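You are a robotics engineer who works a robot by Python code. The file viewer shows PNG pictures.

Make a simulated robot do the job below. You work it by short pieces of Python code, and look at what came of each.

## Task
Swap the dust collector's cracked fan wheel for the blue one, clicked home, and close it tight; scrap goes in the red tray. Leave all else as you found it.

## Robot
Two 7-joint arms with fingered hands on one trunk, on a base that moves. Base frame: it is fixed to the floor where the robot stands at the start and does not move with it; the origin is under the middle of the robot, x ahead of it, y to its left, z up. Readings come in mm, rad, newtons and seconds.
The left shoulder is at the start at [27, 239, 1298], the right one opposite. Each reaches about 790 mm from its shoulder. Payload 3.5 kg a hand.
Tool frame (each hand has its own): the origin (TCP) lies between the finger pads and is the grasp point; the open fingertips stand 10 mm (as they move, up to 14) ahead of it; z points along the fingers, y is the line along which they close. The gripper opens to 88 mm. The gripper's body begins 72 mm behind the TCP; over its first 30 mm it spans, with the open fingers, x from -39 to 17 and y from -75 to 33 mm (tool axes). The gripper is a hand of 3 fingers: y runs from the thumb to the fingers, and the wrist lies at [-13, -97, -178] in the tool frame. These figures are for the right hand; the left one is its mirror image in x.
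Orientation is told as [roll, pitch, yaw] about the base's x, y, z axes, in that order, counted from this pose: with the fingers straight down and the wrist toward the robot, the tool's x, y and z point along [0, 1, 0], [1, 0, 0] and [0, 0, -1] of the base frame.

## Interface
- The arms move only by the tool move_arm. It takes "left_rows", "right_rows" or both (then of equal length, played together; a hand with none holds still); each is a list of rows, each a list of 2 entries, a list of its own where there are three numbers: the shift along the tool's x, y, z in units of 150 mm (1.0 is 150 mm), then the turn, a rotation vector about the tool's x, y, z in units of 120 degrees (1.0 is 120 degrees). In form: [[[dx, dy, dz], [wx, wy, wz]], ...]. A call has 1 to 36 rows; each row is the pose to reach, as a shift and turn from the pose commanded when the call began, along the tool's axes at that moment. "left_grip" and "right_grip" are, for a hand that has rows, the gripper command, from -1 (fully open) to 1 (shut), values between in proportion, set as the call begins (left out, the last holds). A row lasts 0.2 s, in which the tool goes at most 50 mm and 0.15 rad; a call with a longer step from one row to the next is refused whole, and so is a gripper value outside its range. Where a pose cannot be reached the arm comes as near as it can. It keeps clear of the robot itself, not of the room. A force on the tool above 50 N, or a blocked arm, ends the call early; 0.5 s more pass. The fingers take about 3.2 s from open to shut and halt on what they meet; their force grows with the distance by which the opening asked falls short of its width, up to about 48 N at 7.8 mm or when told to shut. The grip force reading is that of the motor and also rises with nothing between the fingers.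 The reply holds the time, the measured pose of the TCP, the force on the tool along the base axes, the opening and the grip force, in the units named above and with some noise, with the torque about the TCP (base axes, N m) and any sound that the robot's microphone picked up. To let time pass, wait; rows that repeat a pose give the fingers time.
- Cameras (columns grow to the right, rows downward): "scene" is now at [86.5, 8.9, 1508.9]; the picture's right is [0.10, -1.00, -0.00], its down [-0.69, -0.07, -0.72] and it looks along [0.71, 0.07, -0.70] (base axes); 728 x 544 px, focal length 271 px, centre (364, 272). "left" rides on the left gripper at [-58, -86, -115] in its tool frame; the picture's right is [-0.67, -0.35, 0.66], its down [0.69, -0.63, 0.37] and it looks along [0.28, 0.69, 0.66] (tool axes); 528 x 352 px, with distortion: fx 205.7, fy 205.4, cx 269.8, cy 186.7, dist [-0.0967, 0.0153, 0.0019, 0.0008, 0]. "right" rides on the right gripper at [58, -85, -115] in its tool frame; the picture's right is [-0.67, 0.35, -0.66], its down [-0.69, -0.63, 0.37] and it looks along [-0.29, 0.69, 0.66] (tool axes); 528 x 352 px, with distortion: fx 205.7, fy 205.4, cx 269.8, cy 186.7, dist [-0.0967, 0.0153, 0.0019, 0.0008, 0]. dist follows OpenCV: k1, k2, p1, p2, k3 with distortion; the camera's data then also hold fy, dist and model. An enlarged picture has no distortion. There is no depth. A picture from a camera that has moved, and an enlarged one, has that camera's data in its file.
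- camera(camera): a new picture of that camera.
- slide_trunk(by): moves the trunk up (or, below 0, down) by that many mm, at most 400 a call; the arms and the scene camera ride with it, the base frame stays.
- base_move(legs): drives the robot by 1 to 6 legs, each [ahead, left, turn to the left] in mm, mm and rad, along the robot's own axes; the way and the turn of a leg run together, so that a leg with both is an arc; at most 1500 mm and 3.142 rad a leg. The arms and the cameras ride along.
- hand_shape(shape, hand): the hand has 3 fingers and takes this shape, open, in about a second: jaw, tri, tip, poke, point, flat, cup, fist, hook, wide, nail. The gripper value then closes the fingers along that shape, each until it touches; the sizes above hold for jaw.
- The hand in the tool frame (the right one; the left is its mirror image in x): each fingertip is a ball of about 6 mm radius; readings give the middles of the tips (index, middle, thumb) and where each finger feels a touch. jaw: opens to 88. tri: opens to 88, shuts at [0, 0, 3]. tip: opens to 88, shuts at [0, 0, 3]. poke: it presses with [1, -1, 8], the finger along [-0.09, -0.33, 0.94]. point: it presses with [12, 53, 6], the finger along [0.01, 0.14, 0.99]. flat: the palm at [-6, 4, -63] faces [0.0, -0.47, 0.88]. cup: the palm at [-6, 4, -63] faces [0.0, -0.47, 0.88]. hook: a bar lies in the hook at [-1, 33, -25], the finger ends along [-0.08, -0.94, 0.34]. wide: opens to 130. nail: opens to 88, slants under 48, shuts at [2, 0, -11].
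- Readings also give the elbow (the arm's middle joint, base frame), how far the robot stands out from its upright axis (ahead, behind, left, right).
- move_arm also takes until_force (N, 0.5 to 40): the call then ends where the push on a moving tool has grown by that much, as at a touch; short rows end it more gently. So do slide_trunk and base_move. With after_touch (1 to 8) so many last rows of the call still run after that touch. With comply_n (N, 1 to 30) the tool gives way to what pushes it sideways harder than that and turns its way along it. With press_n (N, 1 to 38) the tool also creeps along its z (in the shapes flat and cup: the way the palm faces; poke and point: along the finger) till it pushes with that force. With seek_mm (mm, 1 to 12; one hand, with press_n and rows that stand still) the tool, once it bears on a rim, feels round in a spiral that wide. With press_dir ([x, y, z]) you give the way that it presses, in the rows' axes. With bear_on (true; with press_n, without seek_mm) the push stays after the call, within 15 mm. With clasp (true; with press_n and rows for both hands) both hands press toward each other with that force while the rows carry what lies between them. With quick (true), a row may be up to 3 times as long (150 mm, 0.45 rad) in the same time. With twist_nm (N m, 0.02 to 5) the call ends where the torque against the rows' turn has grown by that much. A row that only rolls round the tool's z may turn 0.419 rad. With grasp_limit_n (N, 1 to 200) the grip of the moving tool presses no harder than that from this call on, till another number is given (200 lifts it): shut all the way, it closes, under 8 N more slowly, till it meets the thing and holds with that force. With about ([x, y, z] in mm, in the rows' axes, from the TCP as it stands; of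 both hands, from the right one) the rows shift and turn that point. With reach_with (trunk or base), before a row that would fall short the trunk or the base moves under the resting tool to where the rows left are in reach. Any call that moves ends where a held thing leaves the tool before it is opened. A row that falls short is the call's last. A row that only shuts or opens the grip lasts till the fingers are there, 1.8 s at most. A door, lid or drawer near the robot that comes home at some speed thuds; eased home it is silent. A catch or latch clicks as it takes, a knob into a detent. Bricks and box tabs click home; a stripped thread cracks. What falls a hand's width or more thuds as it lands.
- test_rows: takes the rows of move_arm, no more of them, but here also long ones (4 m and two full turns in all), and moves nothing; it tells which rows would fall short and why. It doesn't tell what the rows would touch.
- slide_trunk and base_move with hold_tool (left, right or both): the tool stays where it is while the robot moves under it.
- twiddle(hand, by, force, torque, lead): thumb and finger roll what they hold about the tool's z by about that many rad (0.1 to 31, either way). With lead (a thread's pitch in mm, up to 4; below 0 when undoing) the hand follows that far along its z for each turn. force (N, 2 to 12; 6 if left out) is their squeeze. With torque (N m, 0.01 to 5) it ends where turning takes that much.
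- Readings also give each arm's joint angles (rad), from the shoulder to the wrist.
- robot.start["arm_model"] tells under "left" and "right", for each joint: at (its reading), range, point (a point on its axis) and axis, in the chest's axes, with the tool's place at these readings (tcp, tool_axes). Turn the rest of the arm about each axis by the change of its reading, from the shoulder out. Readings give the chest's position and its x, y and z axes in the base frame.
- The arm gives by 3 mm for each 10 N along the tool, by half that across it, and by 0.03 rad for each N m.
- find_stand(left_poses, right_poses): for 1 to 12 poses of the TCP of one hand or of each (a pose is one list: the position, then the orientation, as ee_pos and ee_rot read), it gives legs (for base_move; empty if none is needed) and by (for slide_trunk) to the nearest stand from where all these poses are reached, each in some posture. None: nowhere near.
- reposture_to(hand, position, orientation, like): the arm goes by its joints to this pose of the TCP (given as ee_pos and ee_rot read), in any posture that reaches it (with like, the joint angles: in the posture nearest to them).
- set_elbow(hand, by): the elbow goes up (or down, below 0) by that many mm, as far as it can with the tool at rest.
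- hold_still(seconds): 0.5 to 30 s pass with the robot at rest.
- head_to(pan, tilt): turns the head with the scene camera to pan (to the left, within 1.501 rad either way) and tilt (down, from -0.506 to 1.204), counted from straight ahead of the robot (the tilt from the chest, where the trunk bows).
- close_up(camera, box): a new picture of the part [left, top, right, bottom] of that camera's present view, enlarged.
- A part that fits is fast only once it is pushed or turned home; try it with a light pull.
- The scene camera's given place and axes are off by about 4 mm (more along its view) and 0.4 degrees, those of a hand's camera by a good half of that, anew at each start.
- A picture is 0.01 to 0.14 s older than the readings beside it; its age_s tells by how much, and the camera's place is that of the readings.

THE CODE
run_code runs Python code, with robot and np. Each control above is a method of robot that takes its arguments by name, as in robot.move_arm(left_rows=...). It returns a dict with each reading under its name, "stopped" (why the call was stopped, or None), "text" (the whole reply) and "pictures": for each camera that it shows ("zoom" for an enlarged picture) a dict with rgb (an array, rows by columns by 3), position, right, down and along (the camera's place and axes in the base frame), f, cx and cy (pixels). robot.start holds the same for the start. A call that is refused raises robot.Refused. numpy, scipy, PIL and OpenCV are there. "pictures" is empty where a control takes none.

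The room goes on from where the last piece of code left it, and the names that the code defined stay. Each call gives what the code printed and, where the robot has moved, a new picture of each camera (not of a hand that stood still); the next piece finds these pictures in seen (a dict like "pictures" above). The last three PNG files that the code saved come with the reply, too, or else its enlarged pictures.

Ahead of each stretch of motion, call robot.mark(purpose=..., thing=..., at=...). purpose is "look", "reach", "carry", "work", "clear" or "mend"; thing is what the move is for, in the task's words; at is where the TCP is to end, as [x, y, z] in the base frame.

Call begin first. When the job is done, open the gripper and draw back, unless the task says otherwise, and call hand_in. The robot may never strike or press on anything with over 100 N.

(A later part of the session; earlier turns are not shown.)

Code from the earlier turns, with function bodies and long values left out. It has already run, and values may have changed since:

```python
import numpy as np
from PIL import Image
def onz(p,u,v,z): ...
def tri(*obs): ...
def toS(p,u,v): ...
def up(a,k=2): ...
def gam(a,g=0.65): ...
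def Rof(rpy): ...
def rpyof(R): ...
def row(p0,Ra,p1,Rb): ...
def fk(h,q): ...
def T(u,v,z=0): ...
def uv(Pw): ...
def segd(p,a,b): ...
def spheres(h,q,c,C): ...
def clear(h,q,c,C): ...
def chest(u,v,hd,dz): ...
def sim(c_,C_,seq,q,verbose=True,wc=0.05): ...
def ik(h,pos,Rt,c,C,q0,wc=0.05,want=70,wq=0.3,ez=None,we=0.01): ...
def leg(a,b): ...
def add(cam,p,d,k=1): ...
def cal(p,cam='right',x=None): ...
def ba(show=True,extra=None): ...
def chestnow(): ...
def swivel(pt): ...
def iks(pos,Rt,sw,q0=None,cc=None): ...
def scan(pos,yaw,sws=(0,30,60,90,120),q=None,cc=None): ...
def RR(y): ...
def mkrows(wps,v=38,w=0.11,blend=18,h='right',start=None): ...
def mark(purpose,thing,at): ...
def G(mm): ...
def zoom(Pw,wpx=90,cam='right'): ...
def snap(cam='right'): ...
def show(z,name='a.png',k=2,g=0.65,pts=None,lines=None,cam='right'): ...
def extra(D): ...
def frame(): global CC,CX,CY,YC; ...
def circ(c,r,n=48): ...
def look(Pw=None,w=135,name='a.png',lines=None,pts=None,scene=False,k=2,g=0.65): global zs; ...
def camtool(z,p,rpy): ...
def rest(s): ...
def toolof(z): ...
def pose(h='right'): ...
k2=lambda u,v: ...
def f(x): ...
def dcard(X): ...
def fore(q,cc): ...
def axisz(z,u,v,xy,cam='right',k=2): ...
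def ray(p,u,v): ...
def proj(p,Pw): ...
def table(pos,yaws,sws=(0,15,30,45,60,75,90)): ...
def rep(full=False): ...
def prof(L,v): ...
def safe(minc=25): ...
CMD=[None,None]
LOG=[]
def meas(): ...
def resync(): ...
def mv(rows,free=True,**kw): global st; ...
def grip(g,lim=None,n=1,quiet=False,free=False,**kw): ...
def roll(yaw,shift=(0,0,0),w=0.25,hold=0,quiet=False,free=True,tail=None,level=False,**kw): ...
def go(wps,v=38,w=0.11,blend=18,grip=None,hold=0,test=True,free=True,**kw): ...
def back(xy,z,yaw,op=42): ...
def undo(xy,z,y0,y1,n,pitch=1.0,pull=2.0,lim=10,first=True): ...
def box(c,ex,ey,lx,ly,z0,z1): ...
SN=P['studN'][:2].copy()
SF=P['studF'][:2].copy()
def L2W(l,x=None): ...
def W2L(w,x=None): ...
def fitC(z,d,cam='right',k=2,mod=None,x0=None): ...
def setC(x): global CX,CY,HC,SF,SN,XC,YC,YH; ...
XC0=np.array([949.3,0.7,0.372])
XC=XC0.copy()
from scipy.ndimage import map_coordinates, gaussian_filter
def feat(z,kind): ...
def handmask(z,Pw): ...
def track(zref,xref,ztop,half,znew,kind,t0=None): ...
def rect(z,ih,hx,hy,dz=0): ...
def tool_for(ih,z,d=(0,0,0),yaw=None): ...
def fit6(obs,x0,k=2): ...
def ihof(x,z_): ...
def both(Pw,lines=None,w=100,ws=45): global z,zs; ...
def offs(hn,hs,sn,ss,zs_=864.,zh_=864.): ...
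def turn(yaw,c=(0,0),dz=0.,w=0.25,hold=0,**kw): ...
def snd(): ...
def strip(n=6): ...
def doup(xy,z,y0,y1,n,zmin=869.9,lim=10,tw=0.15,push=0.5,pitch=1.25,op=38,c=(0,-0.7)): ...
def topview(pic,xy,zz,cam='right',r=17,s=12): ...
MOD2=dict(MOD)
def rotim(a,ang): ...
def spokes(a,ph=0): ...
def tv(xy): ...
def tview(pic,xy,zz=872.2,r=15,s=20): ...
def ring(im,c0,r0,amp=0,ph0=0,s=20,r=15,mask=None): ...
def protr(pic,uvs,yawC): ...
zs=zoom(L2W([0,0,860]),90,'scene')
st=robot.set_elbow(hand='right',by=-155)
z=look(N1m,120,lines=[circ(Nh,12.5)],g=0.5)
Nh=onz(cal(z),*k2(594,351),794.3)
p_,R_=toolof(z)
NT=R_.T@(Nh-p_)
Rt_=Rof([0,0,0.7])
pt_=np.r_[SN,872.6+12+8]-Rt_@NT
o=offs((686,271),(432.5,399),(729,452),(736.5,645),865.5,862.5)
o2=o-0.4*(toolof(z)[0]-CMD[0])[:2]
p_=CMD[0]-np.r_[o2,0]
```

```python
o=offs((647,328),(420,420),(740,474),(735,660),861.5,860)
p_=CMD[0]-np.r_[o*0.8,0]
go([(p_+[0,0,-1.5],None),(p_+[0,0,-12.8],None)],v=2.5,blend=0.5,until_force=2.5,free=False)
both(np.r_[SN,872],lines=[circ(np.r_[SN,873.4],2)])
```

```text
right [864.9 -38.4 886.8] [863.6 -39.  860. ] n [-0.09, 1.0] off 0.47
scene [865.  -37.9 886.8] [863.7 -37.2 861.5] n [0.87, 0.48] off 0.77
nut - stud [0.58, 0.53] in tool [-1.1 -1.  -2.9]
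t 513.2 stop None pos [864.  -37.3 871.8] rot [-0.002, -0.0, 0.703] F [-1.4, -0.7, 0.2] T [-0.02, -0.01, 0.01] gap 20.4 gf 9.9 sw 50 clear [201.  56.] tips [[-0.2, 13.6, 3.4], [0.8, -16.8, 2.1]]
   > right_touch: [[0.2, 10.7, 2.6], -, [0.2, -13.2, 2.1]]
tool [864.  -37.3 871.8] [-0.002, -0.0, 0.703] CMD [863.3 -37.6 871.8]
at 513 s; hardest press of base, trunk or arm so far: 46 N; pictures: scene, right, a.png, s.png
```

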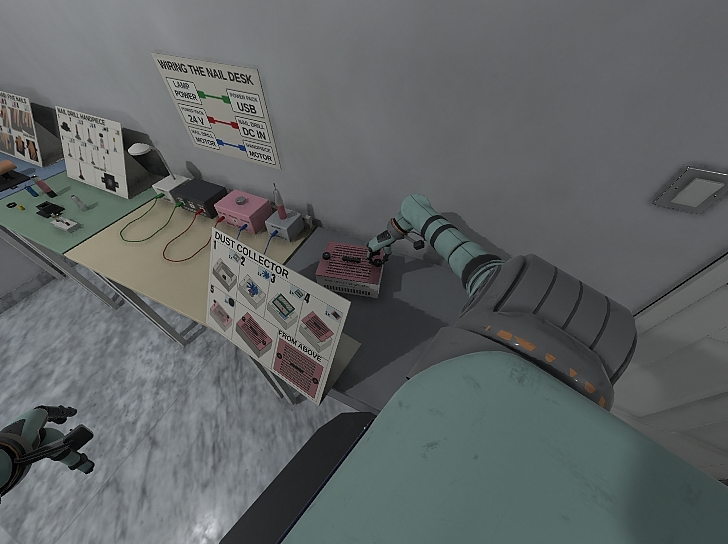

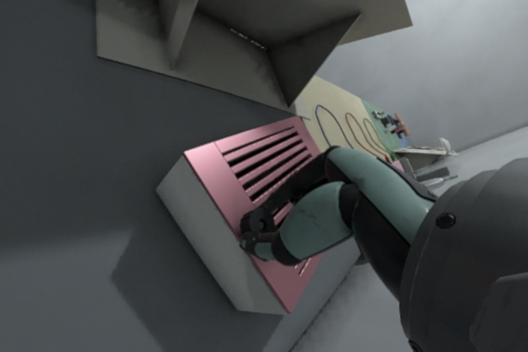

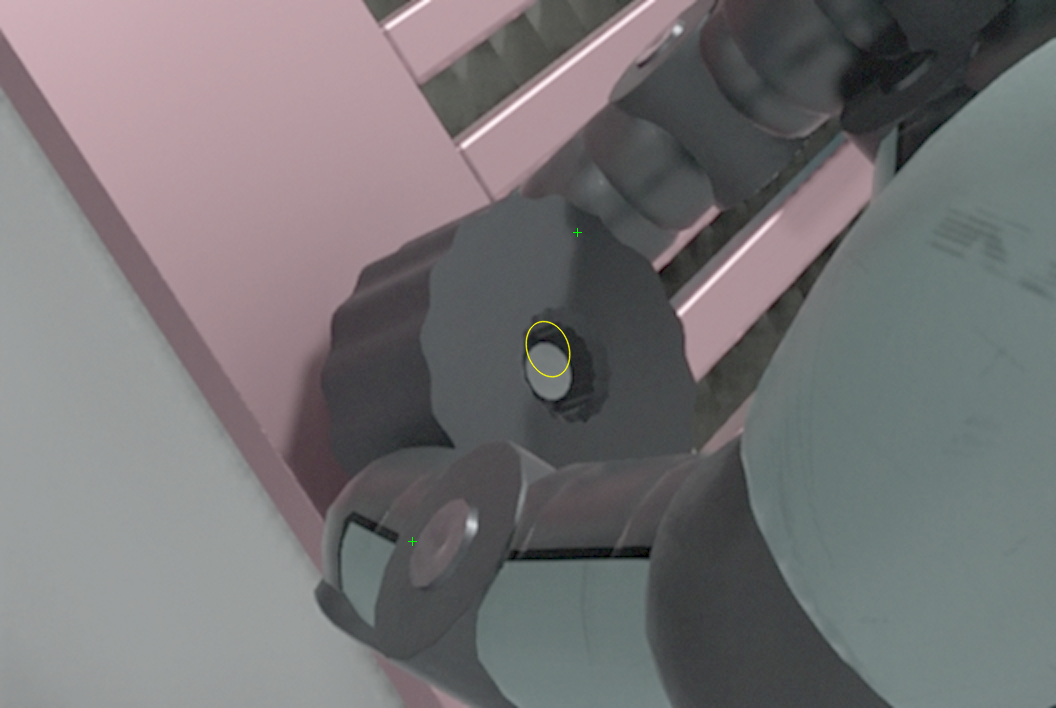

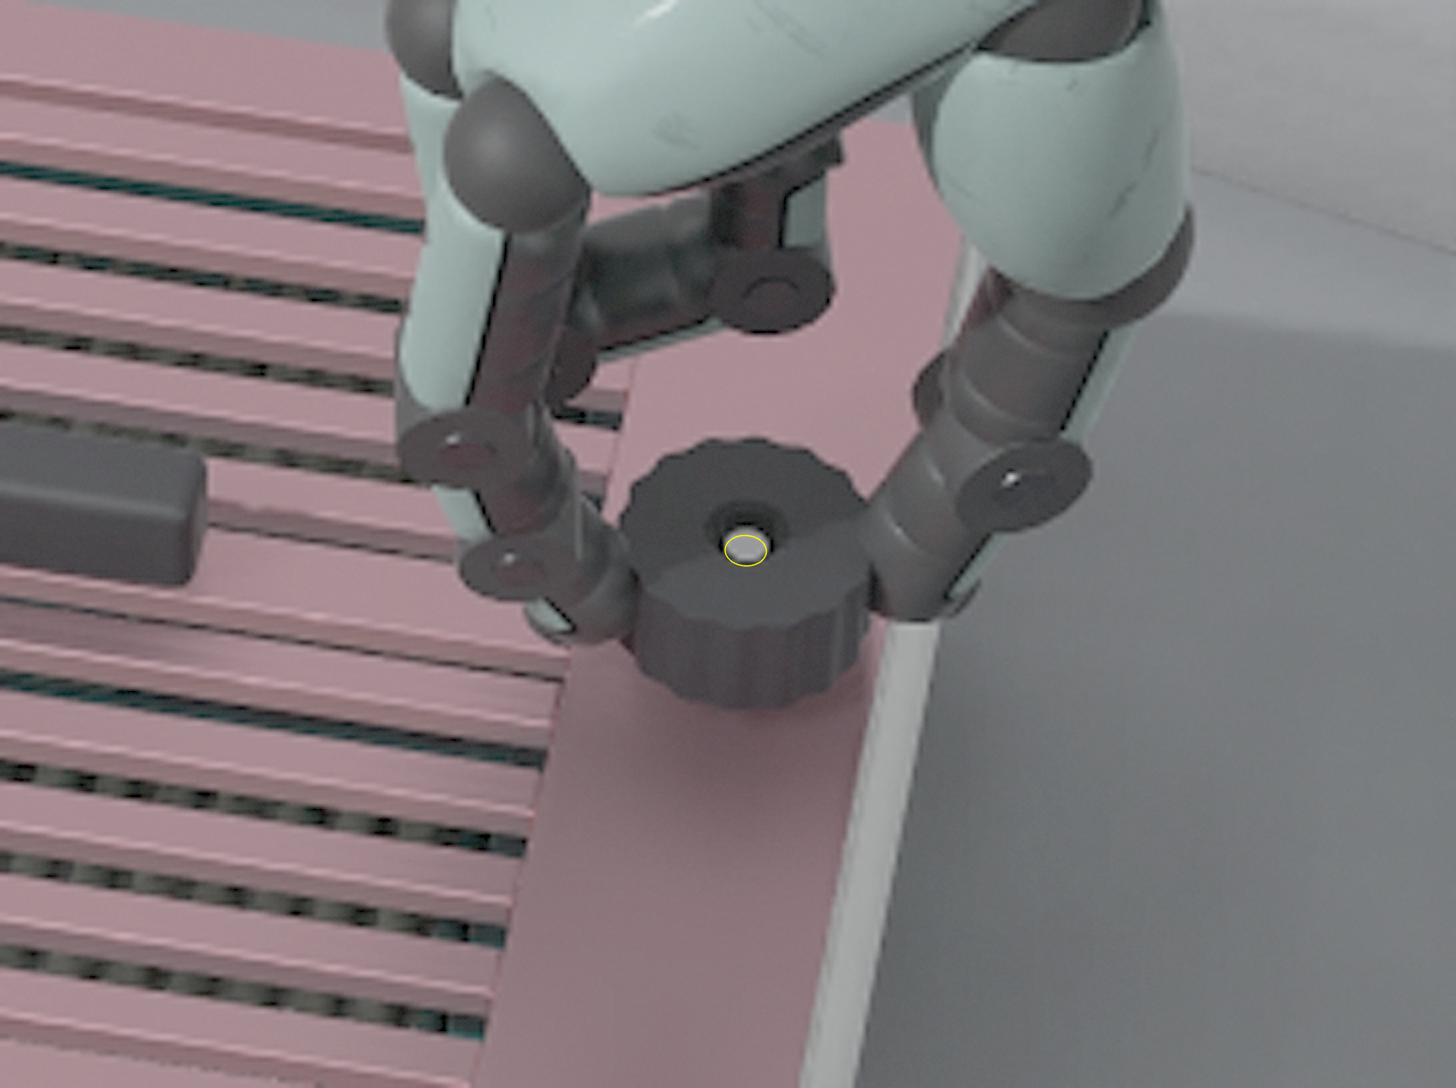

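```python
mark('work','thumb nut',np.r_[SN,870])
turn(-1.78,(-1.0,-1.1),dz=-1.3,twist_nm=0.15);rep(True);print(snd());safe()
z=look(np.r_[SN,872],100,g=0.5,lines=[circ(np.r_[SN,873.4],2)]);print(toolof(z)[0],CMD[0],SN)
```

```text
t 516.2 stop None pos [864.6 -41.1 870.8] rot [0.0, -0.006, -1.779] F [-1.4, -1.2, 0.8] T [-0.01, -0.02, 0.05] gap 19.9 gf 10.4 sw 2 clear [47. 98.] tips [[-0.2, 13.6, 3.4], [-0.8, -16.4, 1.9]]
   q [0.3, 0.18, 0.51, 1.46, 0.02, -1.85, 1.74] elbow [ 289.7   79.3 1015.5] uv [480.  370.5 870.8] chest z 1292.4
   > right_touch: [[1.0, 10.9, 2.8], -, [-0.8, -12.3, 2.1]]
[]
[864.6 -41.1 870.8] [863.9 -40.3 870.5] [863.7 -37.4]
at 516 s; hardest press of base, trunk or arm so far: 46 N; pictures: scene, right, a.png
```

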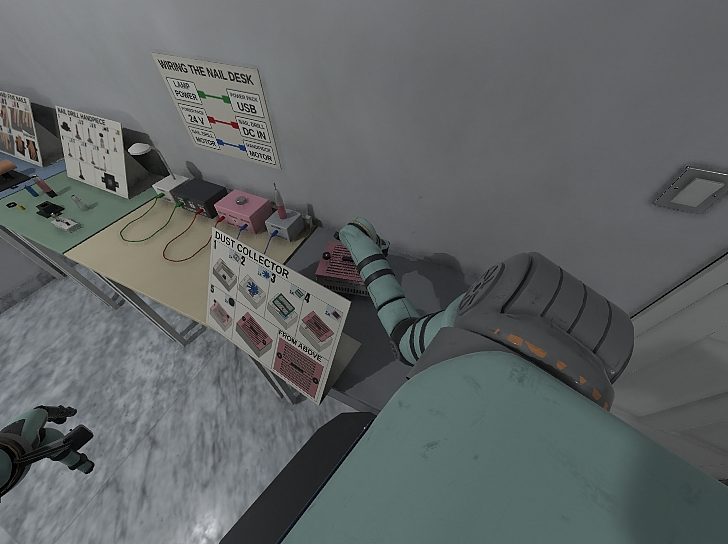

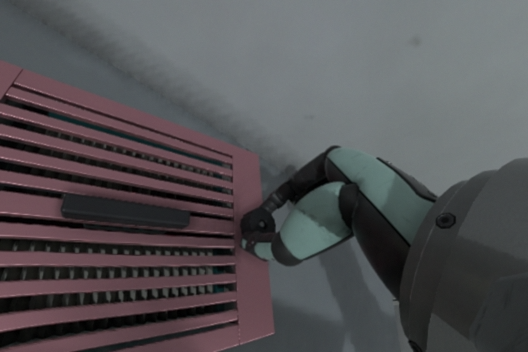

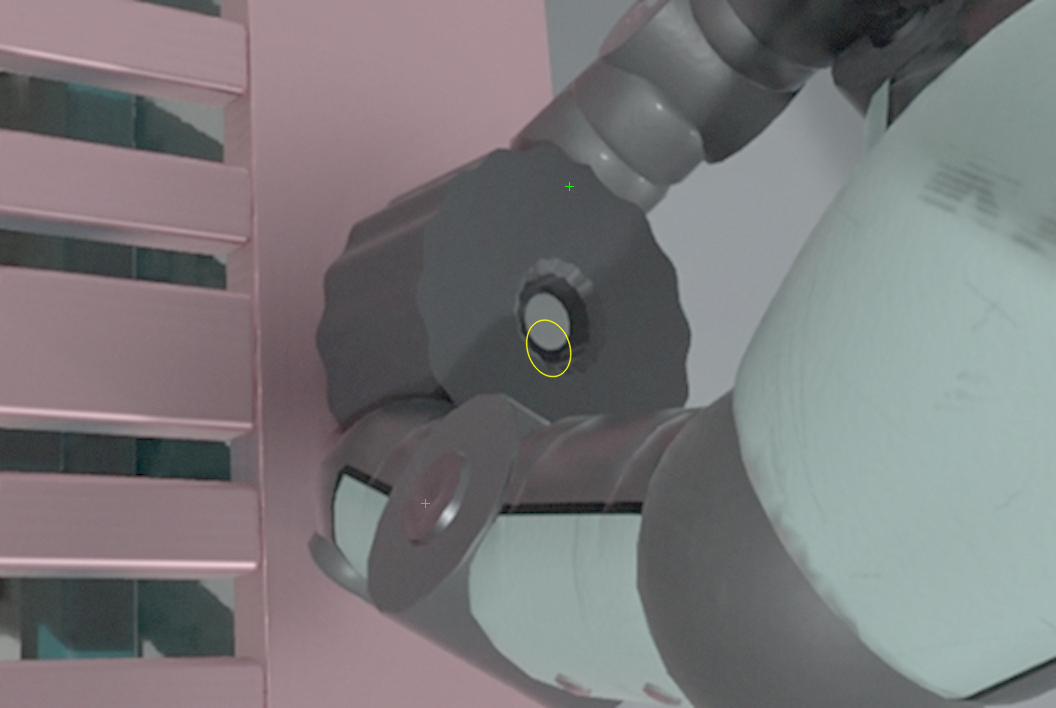

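```python
print(onz(cal(z),*k2(547,322),873.4))
AN=np.array([864.1,-38.9])
zt_=doup(AN,872.0,0.7,-1.75,6,zmin=869.6,tw=0.1)
z=look(np.r_[SN,872],100,g=0.5,lines=[circ(np.r_[AN,873.4],2)]);strip(5)
```

```text
[864.4 -39.1 873.4]
0 p0 [865.5 -38.  871.1] F0 [1.5, 0.7, -0.3] []
t 526.0 stop None pos [863.2 -40.  870.9] rot [0.003, -0.006, -1.752] F [-3.6, -2.1, 0.0] T [-0.03, 0.01, 0.03] gap 17.9 gf 9.8 sw 6 clear [55. 98.] tips [[0.7, 14.5, 4.6], [-0.1, -17.0, 2.8]]
   > right_touch: [[0.2, 10.8, 4.1], -, [0.0, -13.4, 2.3]]
1 p0 [865.7 -38.4 870.1] F0 [2.2, -0.9, -0.2] []
t 535.8 stop None pos [864.8 -40.8 870.3] rot [0.006, -0.01, -1.75] F [-3.0, 0.3, 0.4] T [0.0, 0.03, 0.05] gap 18.7 gf 9.9 sw 10 clear [61. 99.] tips [[-0.2, 13.9, 3.3], [-1.6, -18.3, 1.7]]
   > right_touch: [[-0.2, 9.8, 2.9], -, [-0.9, -14.0, 1.4]]
2 p0 [864.8 -38.  870.3] F0 [1.3, 1.3, 0.0] []
t 545.1 stop None pos [863.4 -38.5 869.5] rot [0.002, -0.003, -1.753] F [-1.2, -0.1, 0.1] T [-0.01, -0.01, 0.03] gap 17.2 gf 10.9 sw 14 clear [67. 98.] tips [[-0.1, 15.1, 3.7], [-0.2, -17.2, 1.7]]
   > right_touch: [[-1.3, 11.7, 3.7], -, [0.1, -12.9, 1.8]]
3 p0 [864.4 -40.5 870.8] F0 [1.8, 0.3, -0.8] []
t 554.0 stop None pos [863.5 -39.  870.5] rot [0.001, 0.003, -1.746] F [-4.4, -0.7, 0.1] T [-0.01, 0.03, 0.03] gap 17.7 gf 10.0 sw 19 clear [77. 97.] tips [[-0.1, 14.3, 3.1], [-1.3, -18.1, 1.7]]
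   > right_touch: [[0.6, 10.9, 3.4], -, [0.1, -13.9, 2.1]]
4 p0 [864.3 -38.  870.5] F0 [1.3, 2.0, -0.2] []
t 562.7 stop None pos [863.6 -40.5 869.8] rot [-0.002, -0.004, -1.752] F [0.5, -1.3, 1.4] T [-0.05, 0.03, 0.01] gap 16.8 gf 10.1 sw 25 clear [85. 98.] tips [[0.0, 14.5, 3.6], [-0.4, -18.1, 2.0]]
   > right_touch: [[-0.1, 11.3, 3.5], -, [-1.5, -12.5, 1.8]]
5 p0 [865.4 -37.8 870.3] F0 [1.9, -2.1, 0.2] []
t 572.0 stop stopped in row 10 (right hand): the held thing left the tool; the commanded pose is now the measured one pos [863.5 -41.9 870.6] rot [0.001, -0.005, -1.29] F [0.0, -4.5, 1.1] T [-0.01, 0.0, 0.01] gap 0.0 gf 9.7 sw 48 clear [124.  93.] tips [[3.4, 2.2, 3.5], [-5.1, 0.7, 0.4]]
   > stopped in row 10 (right hand): the held thing left the tool; the commanded pose is now the measured one
at 572 s; hardest press of base, trunk or arm so far: 46 N; pictures: scene, right, a.png, b.png
```

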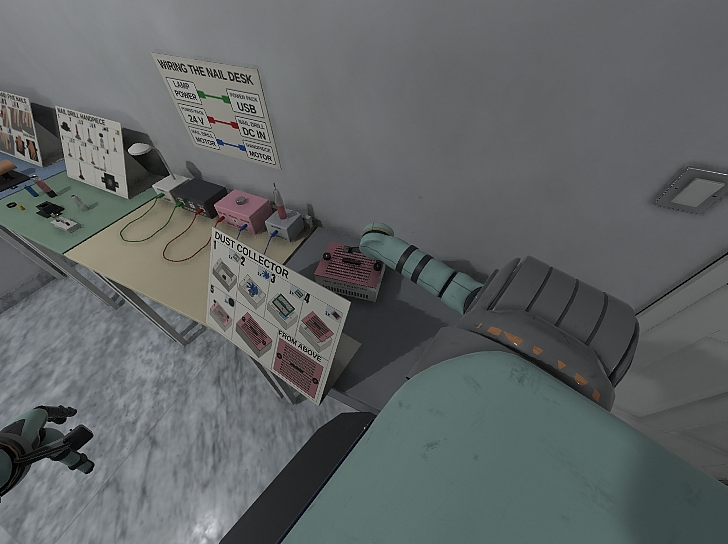

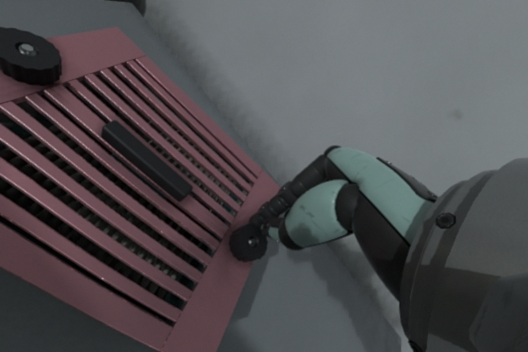

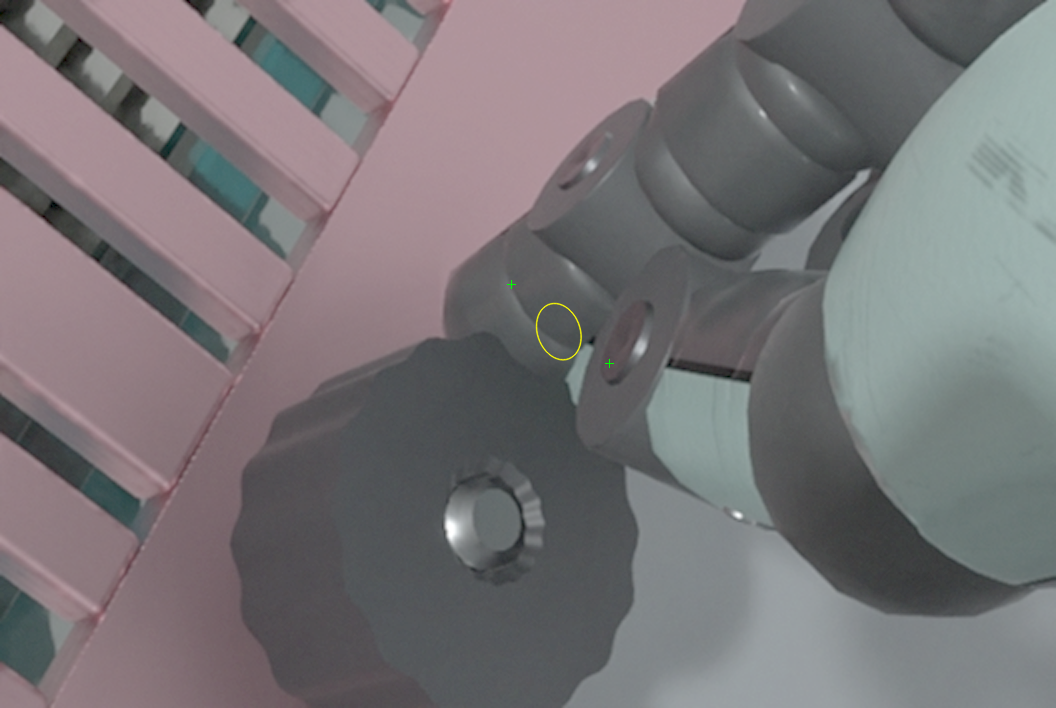

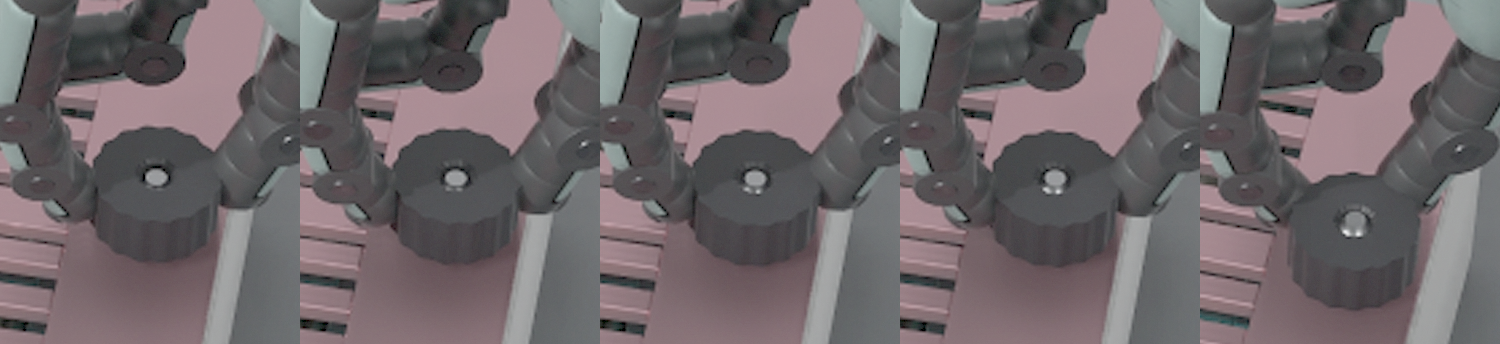

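```python
mark('mend','thumb nut',CMD[0]+[0,-2,18])
go([(CMD[0]+[0,-2,3],None),(CMD[0]+[0,-2,18],None)],v=8,blend=2);print(st['stopped'])
z=look(L2W([-30,0,860]),330,g=0.55,scene=True)
zb=zoom(np.r_[AN+[-2,13],872],88);show(zb,'b.png',g=0.5)
for L in LOG[-9:]: print(round(L[0],1),round(L[1],2),L[2],L[4],L[5])
```

```text
t 573.6 stop None pos [861.7 -42.9 887.9] rot [0.001, -0.002, -1.29] F [0.2, 0.5, 0.1] T [-0.02, -0.02, 0.0] gap 0.0 gf 2.9 sw 47 clear [125.  93.] tips [[2.9, -2.1, 1.9], [-5.1, -0.6, 1.1]]
None
554.0 -1.75 [-0.6  0.7  0.5] [ 2.9 -0.1  3.7] False
555.6 -1.74 [ 1.1 -0.1  0.4] [-0.7  0.7  5.7] True
558.1 0.7 [-0.8  0.3  0.7] [-1.2 -0.7  3.8] True
559.8 0.7 [-0.1  0.6  0.5] [ 1.7 -1.4  0.9] False
562.7 -1.75 [-0.2 -1.   0.2] [-3.3  3.1 -2.4] False
564.0 -1.75 [-0.  -0.7 -0.3] [-2.4  3.8 -1. ] True
567.1 0.7 [0.6 1.3 1.3] [-4.1 -0.2 -2.6] True
569.2 0.7 [1.  0.7 0.9] [-3.4 -0.7 -2.6] False
573.6 -1.29 [-1.6  1.3 -0.5] [2.8 0.4 0.4] True
at 574 s; hardest press of base, trunk or arm so far: 46 N; pictures: scene, right, a.png, s.png, b.png
```

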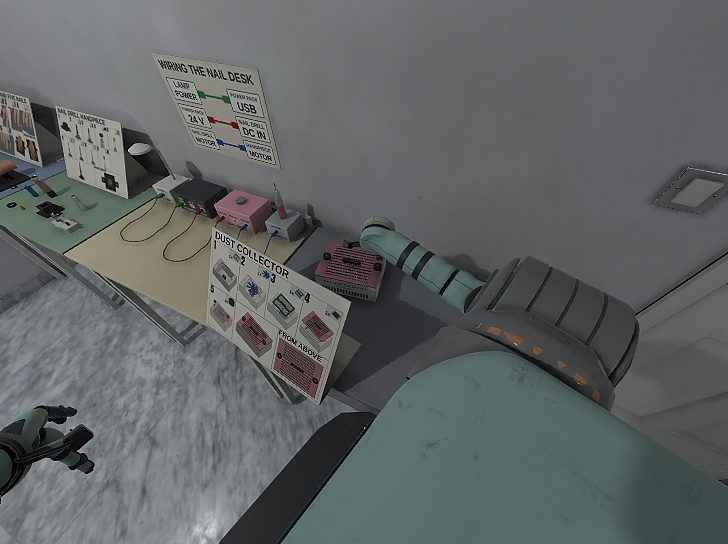

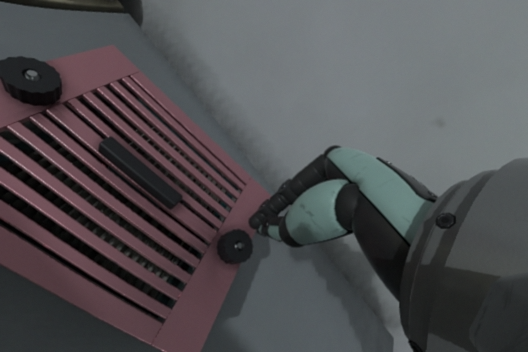

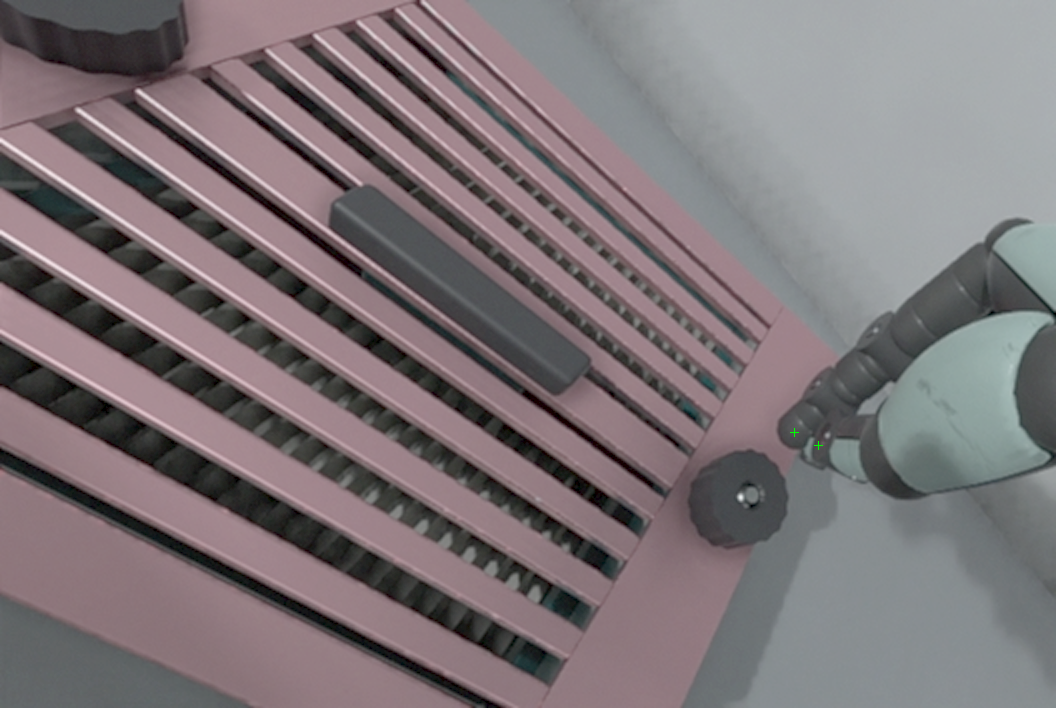

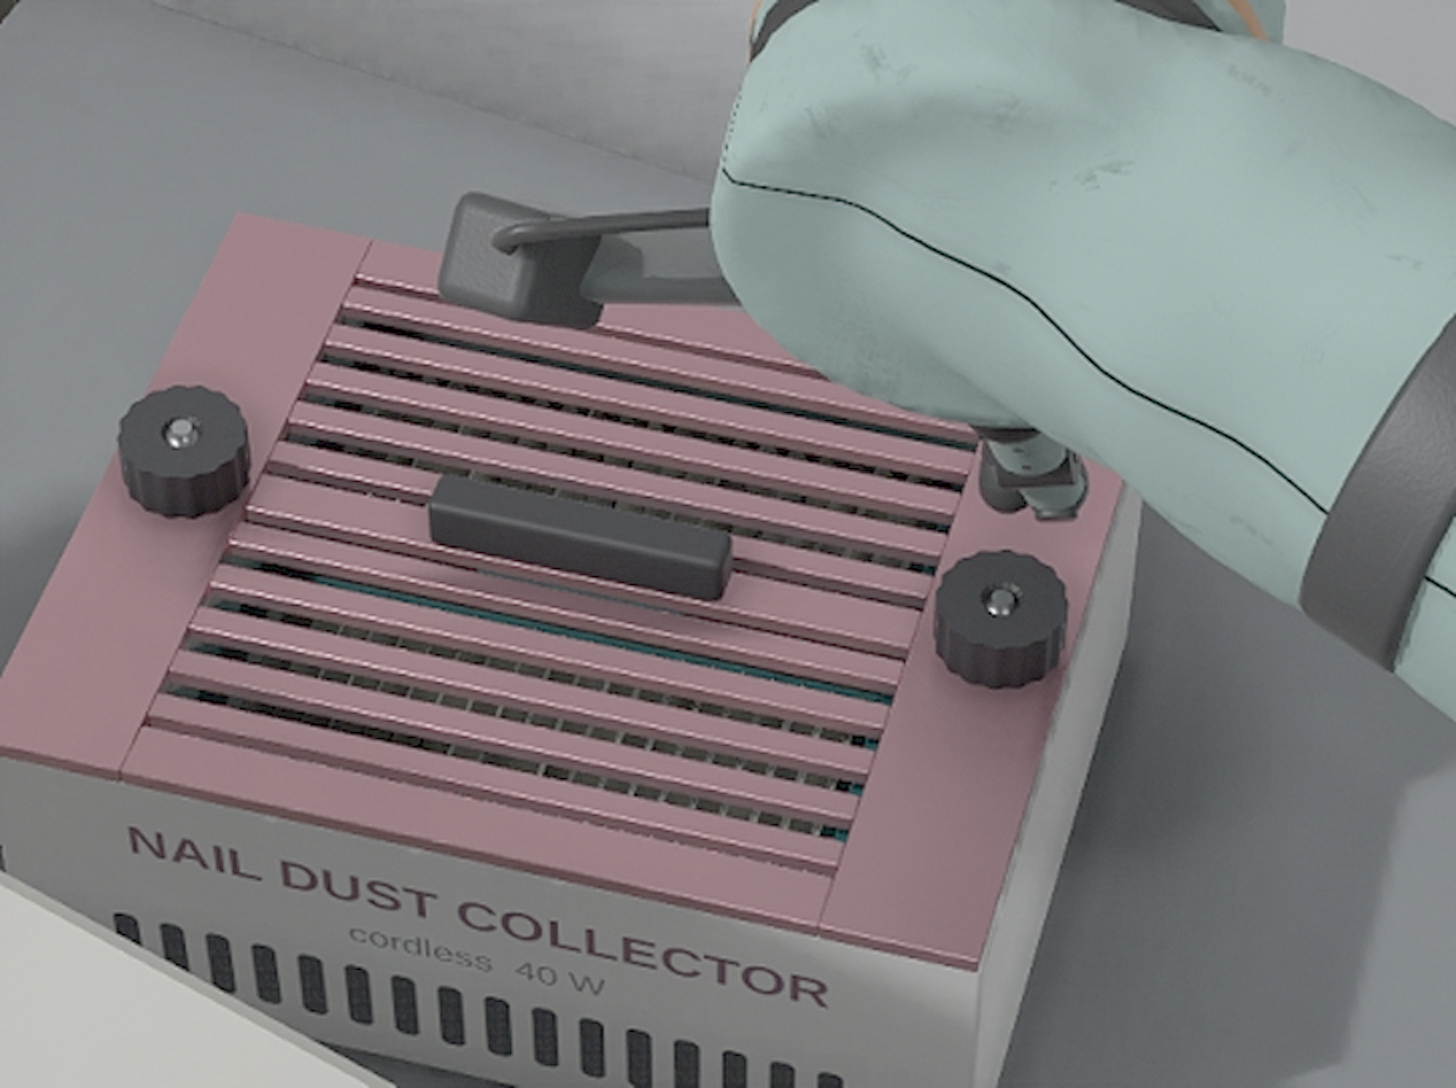

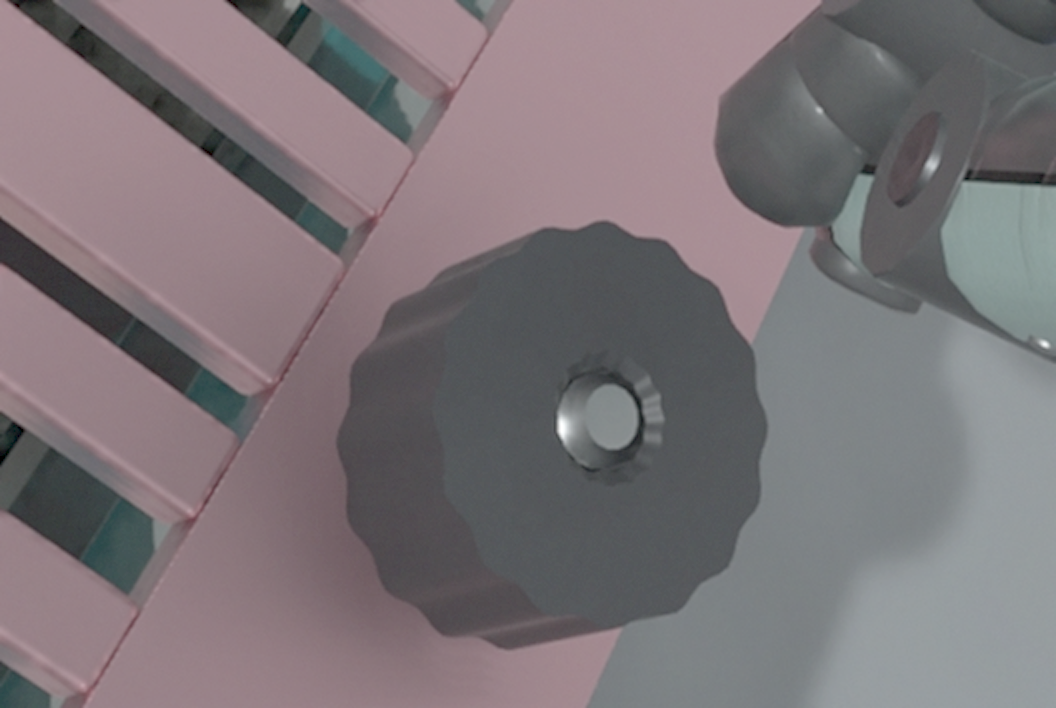

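```python
xs=fitC(zs,{'studF':(181,427),'studN':(1001,596)},cam='scene',mod=MOD2);setC(xs);print(SF,SN,'from original',XC-XC0,(XC-XC0)[2])
Ah=onz(cal(zb),*k2(612,416),873.4);print(Ah,onz(cal(zs,'scene'),*k2(1001,596),873.5))
Image.fromarray(protr(zb,k2(612,416),XC[2])).save('a.png')
```

```text
scene [935.4   0.9] 0.326 [ 0.5  0.2 -0.4 -0.1]
[1013.6   27.4] [857.3 -25.5] from original [-13.9   0.2  -0. ] -0.046019278732727265
[856.3 -26.5 873.4] [857.2 -25.5 873.5]
el 55.1 stud [-0.03, -0.02, 2.05] outer [-0.32, -0.03, 12.42] cham [-0.09, 0.09, 4.02] protr 0.424 0.094 phase 8.5
at 574 s; hardest press of base, trunk or arm so far: 46 N; pictures: a.png
```

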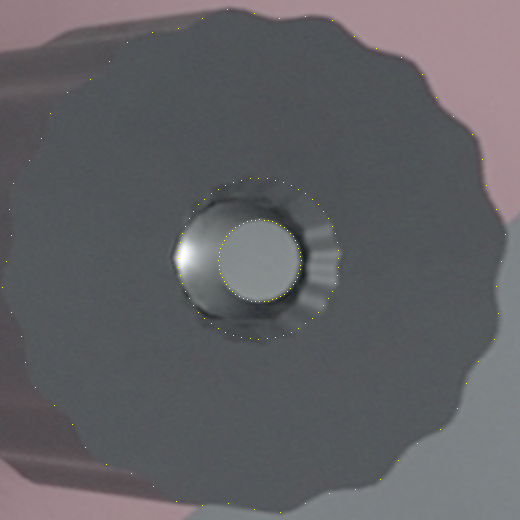

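```python
AN=np.array([856.8,-26.5])
def findnut(xy):
    global zb
    snap();zb=zoom(np.r_[xy,872],88);im,el,az=tview(zb,xy,r=17)
    L=np.log(im+6);G_=np.sqrt(np.sqrt(sum(gaussian_filter(L[:,:,k],3.0,order=o)**2 for k in range(3) for o in((0,1),(1,0)))))
    th=np.linspace(0,2*np.pi,90,endpoint=False)
    sc=lambda a,b,r_: map_coordinates(G_,[(17-(b+r_*np.sin(th)))*20,(17+a+r_*np.cos(th))*20],order=1).mean()
    c=max(((a,b) for a in np.arange(-4,4,0.2) for b in np.arange(-4,4,0.2)),key=lambda c: 2*sc(*c,12.3)+sc(*c,4.05)+0.5*sc(c[0]+0.7,c[1],2.05))
    xo,_=ring(im,c,12.3,0.22,r=17);xs_,_=ring(im,(xo[0]+0.7,xo[1]),2.05,r=17)
    P=xy+xo[0]*np.array([np.cos(az),np.sin(az)])+xo[1]*np.array([-np.sin(az),np.cos(az)]);p_,R_=toolof(zb);ct=R_.T@(np.r_[P,872.2]-p_)
    print('nut',P,'r',round(xo[2],2),round(xs_[2],2),'in tool',ct,'protr',round((xs_[0]-xo[0])*np.tan(el),2),'lat',round(xs_[1]-xo[1],2),'phase',round(np.degrees(xo[3]/10+az-XC[2])%22.5,1))
    show(zb,'b.png',g=0.5,lines=[circ(np.r_[P,872.2],12.4)])
    assert abs(xo[2]-12.3)<0.35 and abs(xs_[1]-xo[1])<0.4
    return P,ct
def pinch(ct,zt,lim=10):
    sh=np.array([0.7*(ct[0]-0.1),0.7*(ct[1]+0.9),CMD[0][2]-zt])
    mv([[list(map(float,sh/150)),[0,0,0]]]*2,free=False,right_grip=1,grasp_limit_n=lim)
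    if st['right_gripper_force']<0.7*lim: grip(1,quiet=True)
    rep();safe()
    assert np.hypot(*st['right_mean force'][:2])<3.5 and st['right_finger_gap']>15
mark('mend','thumb nut',np.r_[AN,871])
e_=0.9*np.array([np.cos(.7),np.sin(.7)])
roll(0.7,np.r_[AN+e_,886]-CMD[0],w=0.14,level=True,right_grip=G(42));safe()
go([(np.r_[AN+e_,871.3],0.7)],v=10,until_force=3);safe()
P,ct=findnut(AN)
mark('work','thumb nut',np.r_[AN,870])
pinch(ct,870.6)
turn(-1.75,(0,-0.8),dz=-0.35,twist_nm=0.1);rep();print(snd());safe()
z=look(np.r_[AN,872],100,g=0.5,lines=[circ(np.r_[AN,873.4],2)])
```

```text
t 577.5 stop None pos [856.6 -22.9 884.4] rot [0.001, -0.002, 0.701] F [0.1, -0.2, -0.8] T [0.0, -0.01, 0.02] gap 42.1 gf 0.1 sw 79 clear [195.  68.] tips [[-0.2, 27.0, 4.2], [0.1, -26.2, 3.6]]
t 578.8 stop None pos [857.5 -24.7 871.9] rot [0.001, -0.002, 0.701] F [-0.7, -0.8, 0.6] T [0.02, -0.05, 0.03] gap 42.1 gf 0.0 sw 78 clear [190.  68.] tips [[-0.2, 27.0, 4.2], [0.1, -26.2, 3.6]]
nut [857.5 -25.3] r 12.42 2.06 in tool [-0.4 -0.4 -0.3] protr 0.39 lat -0.03 phase 8.4
t 580.6 stop None pos [858.  -24.9 871.3] rot [0.001, -0.003, 0.701] F [-0.3, 0.8, 0.1] T [0.01, 0.0, 0.01] gap 17.6 gf 9.9 sw 78 clear [190.  67.] tips [[-0.8, 13.9, 3.3], [0.2, -16.9, 3.6]]
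   > right_touch: [[-0.1, 10.8, 3.3], -, [0.1, -13.9, 3.2]]
Traceback (most recent call last):
  File "code122", line 27, in <module>
    pinch(ct,870.6)
    ~~~~~^^^^^^^^^^
  File "code122", line 20, in pinch
    assert np.hypot(*st['right_mean force'][:2])<3.5 and st['right_finger_gap']>15
                     ~~^^^^^^^^^^^^^^^^^^^^
KeyError: 'right_mean force'
at 581 s; hardest press of base, trunk or arm so far: 46 N; pictures: scene, right, b.png
```

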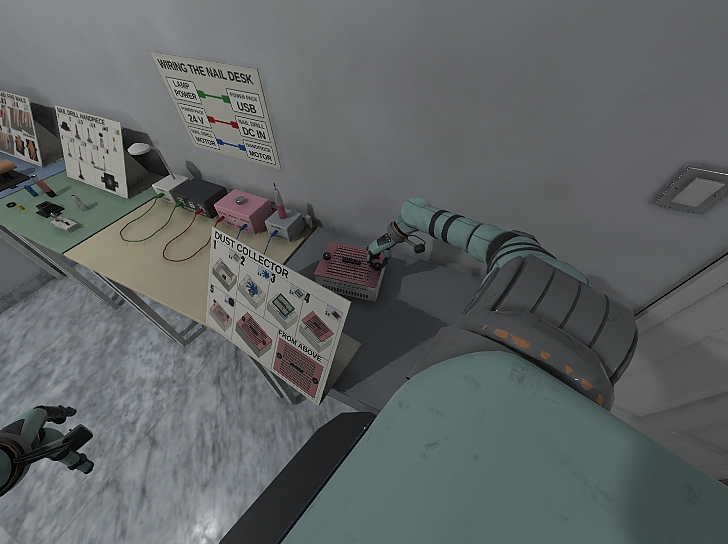

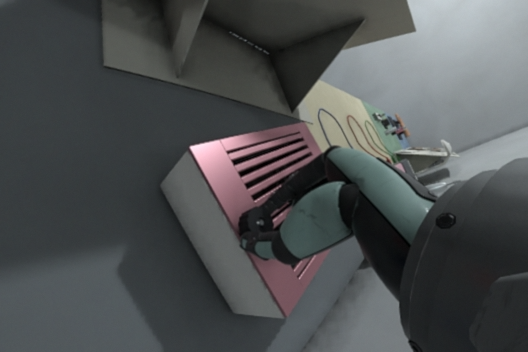

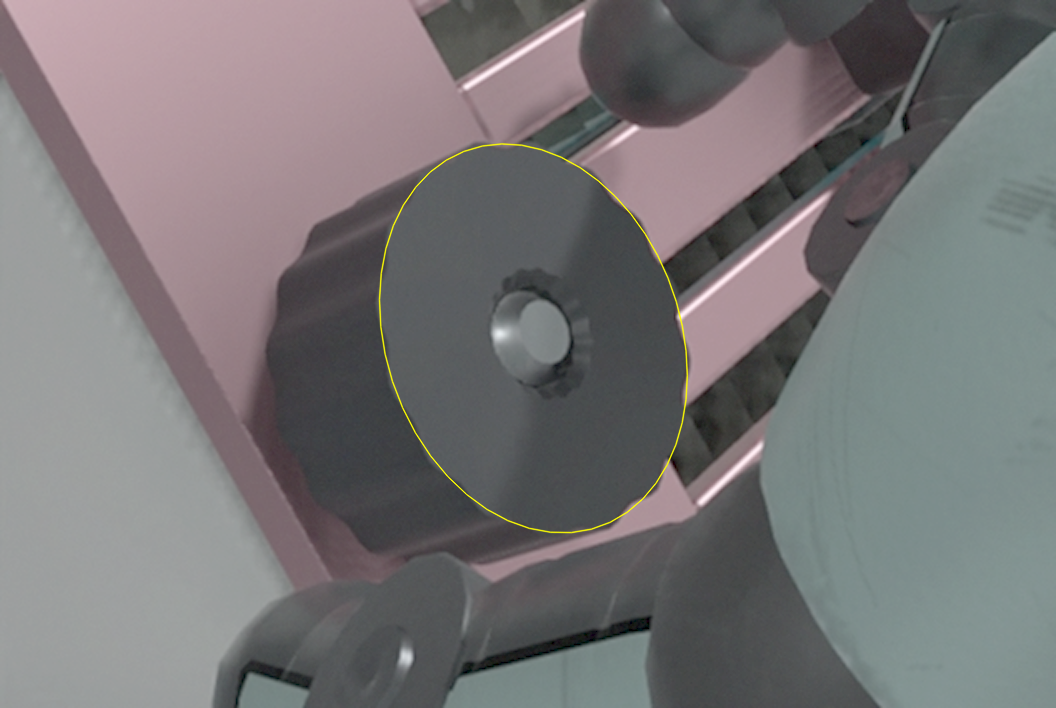

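```python
def pinch(ct,zt,lim=10):
    sh=np.array([0.7*(ct[0]-0.1),0.7*(ct[1]+0.9),CMD[0][2]-zt])
    mv([[list(map(float,sh/150)),[0,0,0]]]*2,free=False,right_grip=1,grasp_limit_n=lim)
    if st['right_gripper_force']<0.7*lim: grip(1,quiet=True)
    rep();safe()
    assert np.hypot(*st['right_contact_force'][:2])<4 and st['right_finger_gap']>15
AN=np.array([857.0,-26.0])
turn(-1.75,(0,-0.8),dz=-0.35,twist_nm=0.1);rep();print(snd());safe()
back(AN+e_,871.6,0.7,42);rep()
P,ct=findnut(AN)
```

```text
t 583.4 stop None pos [857.  -26.3 870.8] rot [0.002, 0.001, -1.748] F [-1.7, -1.3, -0.1] T [0.01, 0.01, 0.05] gap 14.5 gf 10.4 sw 29 clear [ 84. 112.] tips [[0.2, 14.1, 3.5], [0.2, -16.9, 3.6]]
   > right_touch: [[-0.4, 10.9, 3.5], -, [0.0, -13.4, 3.3]]
[]
t 588.0 stop None pos [857.4 -25.2 872.5] rot [-0.001, -0.007, 0.699] F [-0.5, -0.9, 1.5] T [0.02, -0.01, 0.0] gap 42.2 gf 0.1 sw 82 clear [191.  67.] tips [[-0.2, 27.0, 3.1], [0.6, -28.2, 1.7]]
nut [857.1 -25. ] r 12.42 2.05 in tool [ 0.3 -0.1  0.3] protr 0.78 lat -0.03 phase 6.4
at 588 s; hardest press of base, trunk or arm so far: 46 N; pictures: scene, right, b.png
```

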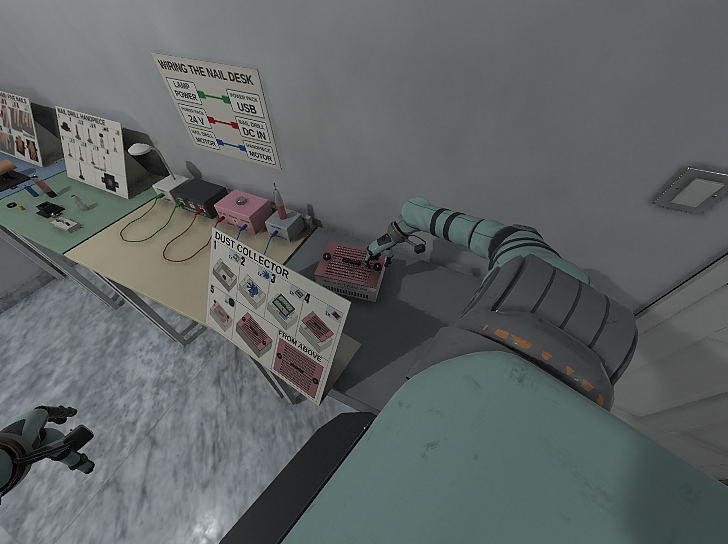

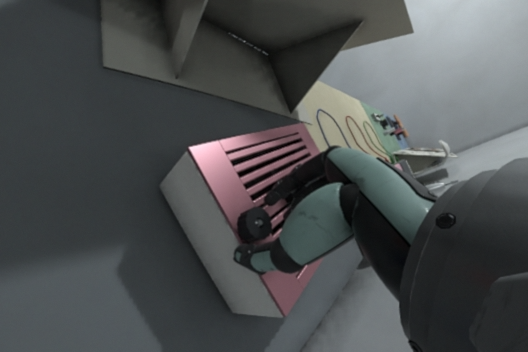

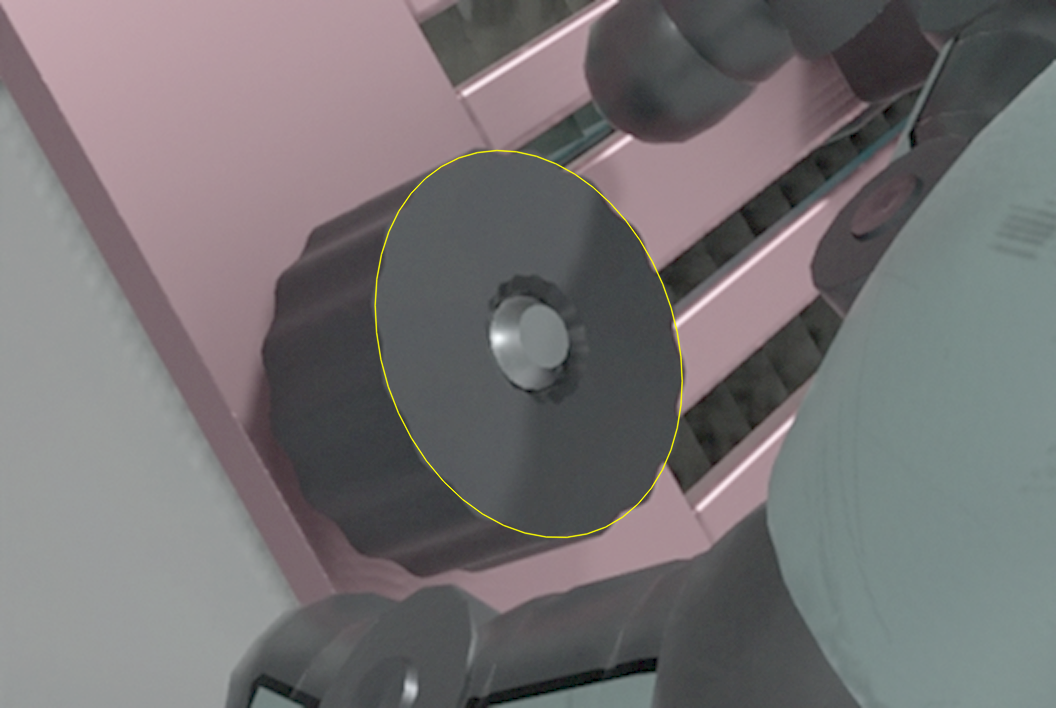

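```python
pinch(ct,870.3)
turn(-1.5,(0,-0.8),dz=-0.35,twist_nm=0.1);rep();print(snd())
stopped_=st['stopped']
if stopped_ is None or 'torque' in stopped_:
    back(AN+e_,871.5,0.7,42);rep()
    P,ct=findnut(AN)
```

```text
t 589.6 stop None pos [858.5 -24.5 870.8] rot [0.001, -0.006, 0.697] F [-0.1, -0.7, -0.2] T [0.01, 0.0, 0.02] gap 18.6 gf 10.4 sw 82 clear [190.  68.] tips [[0.1, 14.1, 3.9], [0.0, -17.7, 2.2]]
   > right_touch: [[-0.3, 10.2, 4.4], -, [-0.2, -13.6, 1.4]]
t 592.2 stop None pos [856.7 -27.6 869.3] rot [0.002, 0.004, -1.501] F [-1.3, -3.9, 0.3] T [-0.04, 0.01, 0.06] gap 18.4 gf 10.2 sw 45 clear [104. 109.] tips [[0.1, 14.1, 3.9], [0.1, -17.0, 1.9]]
   > right_touch: [[-0.4, 10.6, 3.6], -, [1.6, -13.3, 2.5]]
[]
t 596.1 stop None pos [857.4 -25.5 872.4] rot [0.002, -0.001, 0.701] F [-0.2, -0.2, -0.3] T [-0.07, 0.01, -0.02] gap 42.1 gf 0.1 sw 87 clear [190.  68.] tips [[0.1, 27.0, 2.7], [0.3, -28.4, 1.8]]
nut [857.4 -25.9] r 12.41 2.06 in tool [-0.3 -0.2  0.2] protr 1.15 lat -0.03 phase 13.7
at 596 s; hardest press of base, trunk or arm so far: 46 N; pictures: scene, b.png
```

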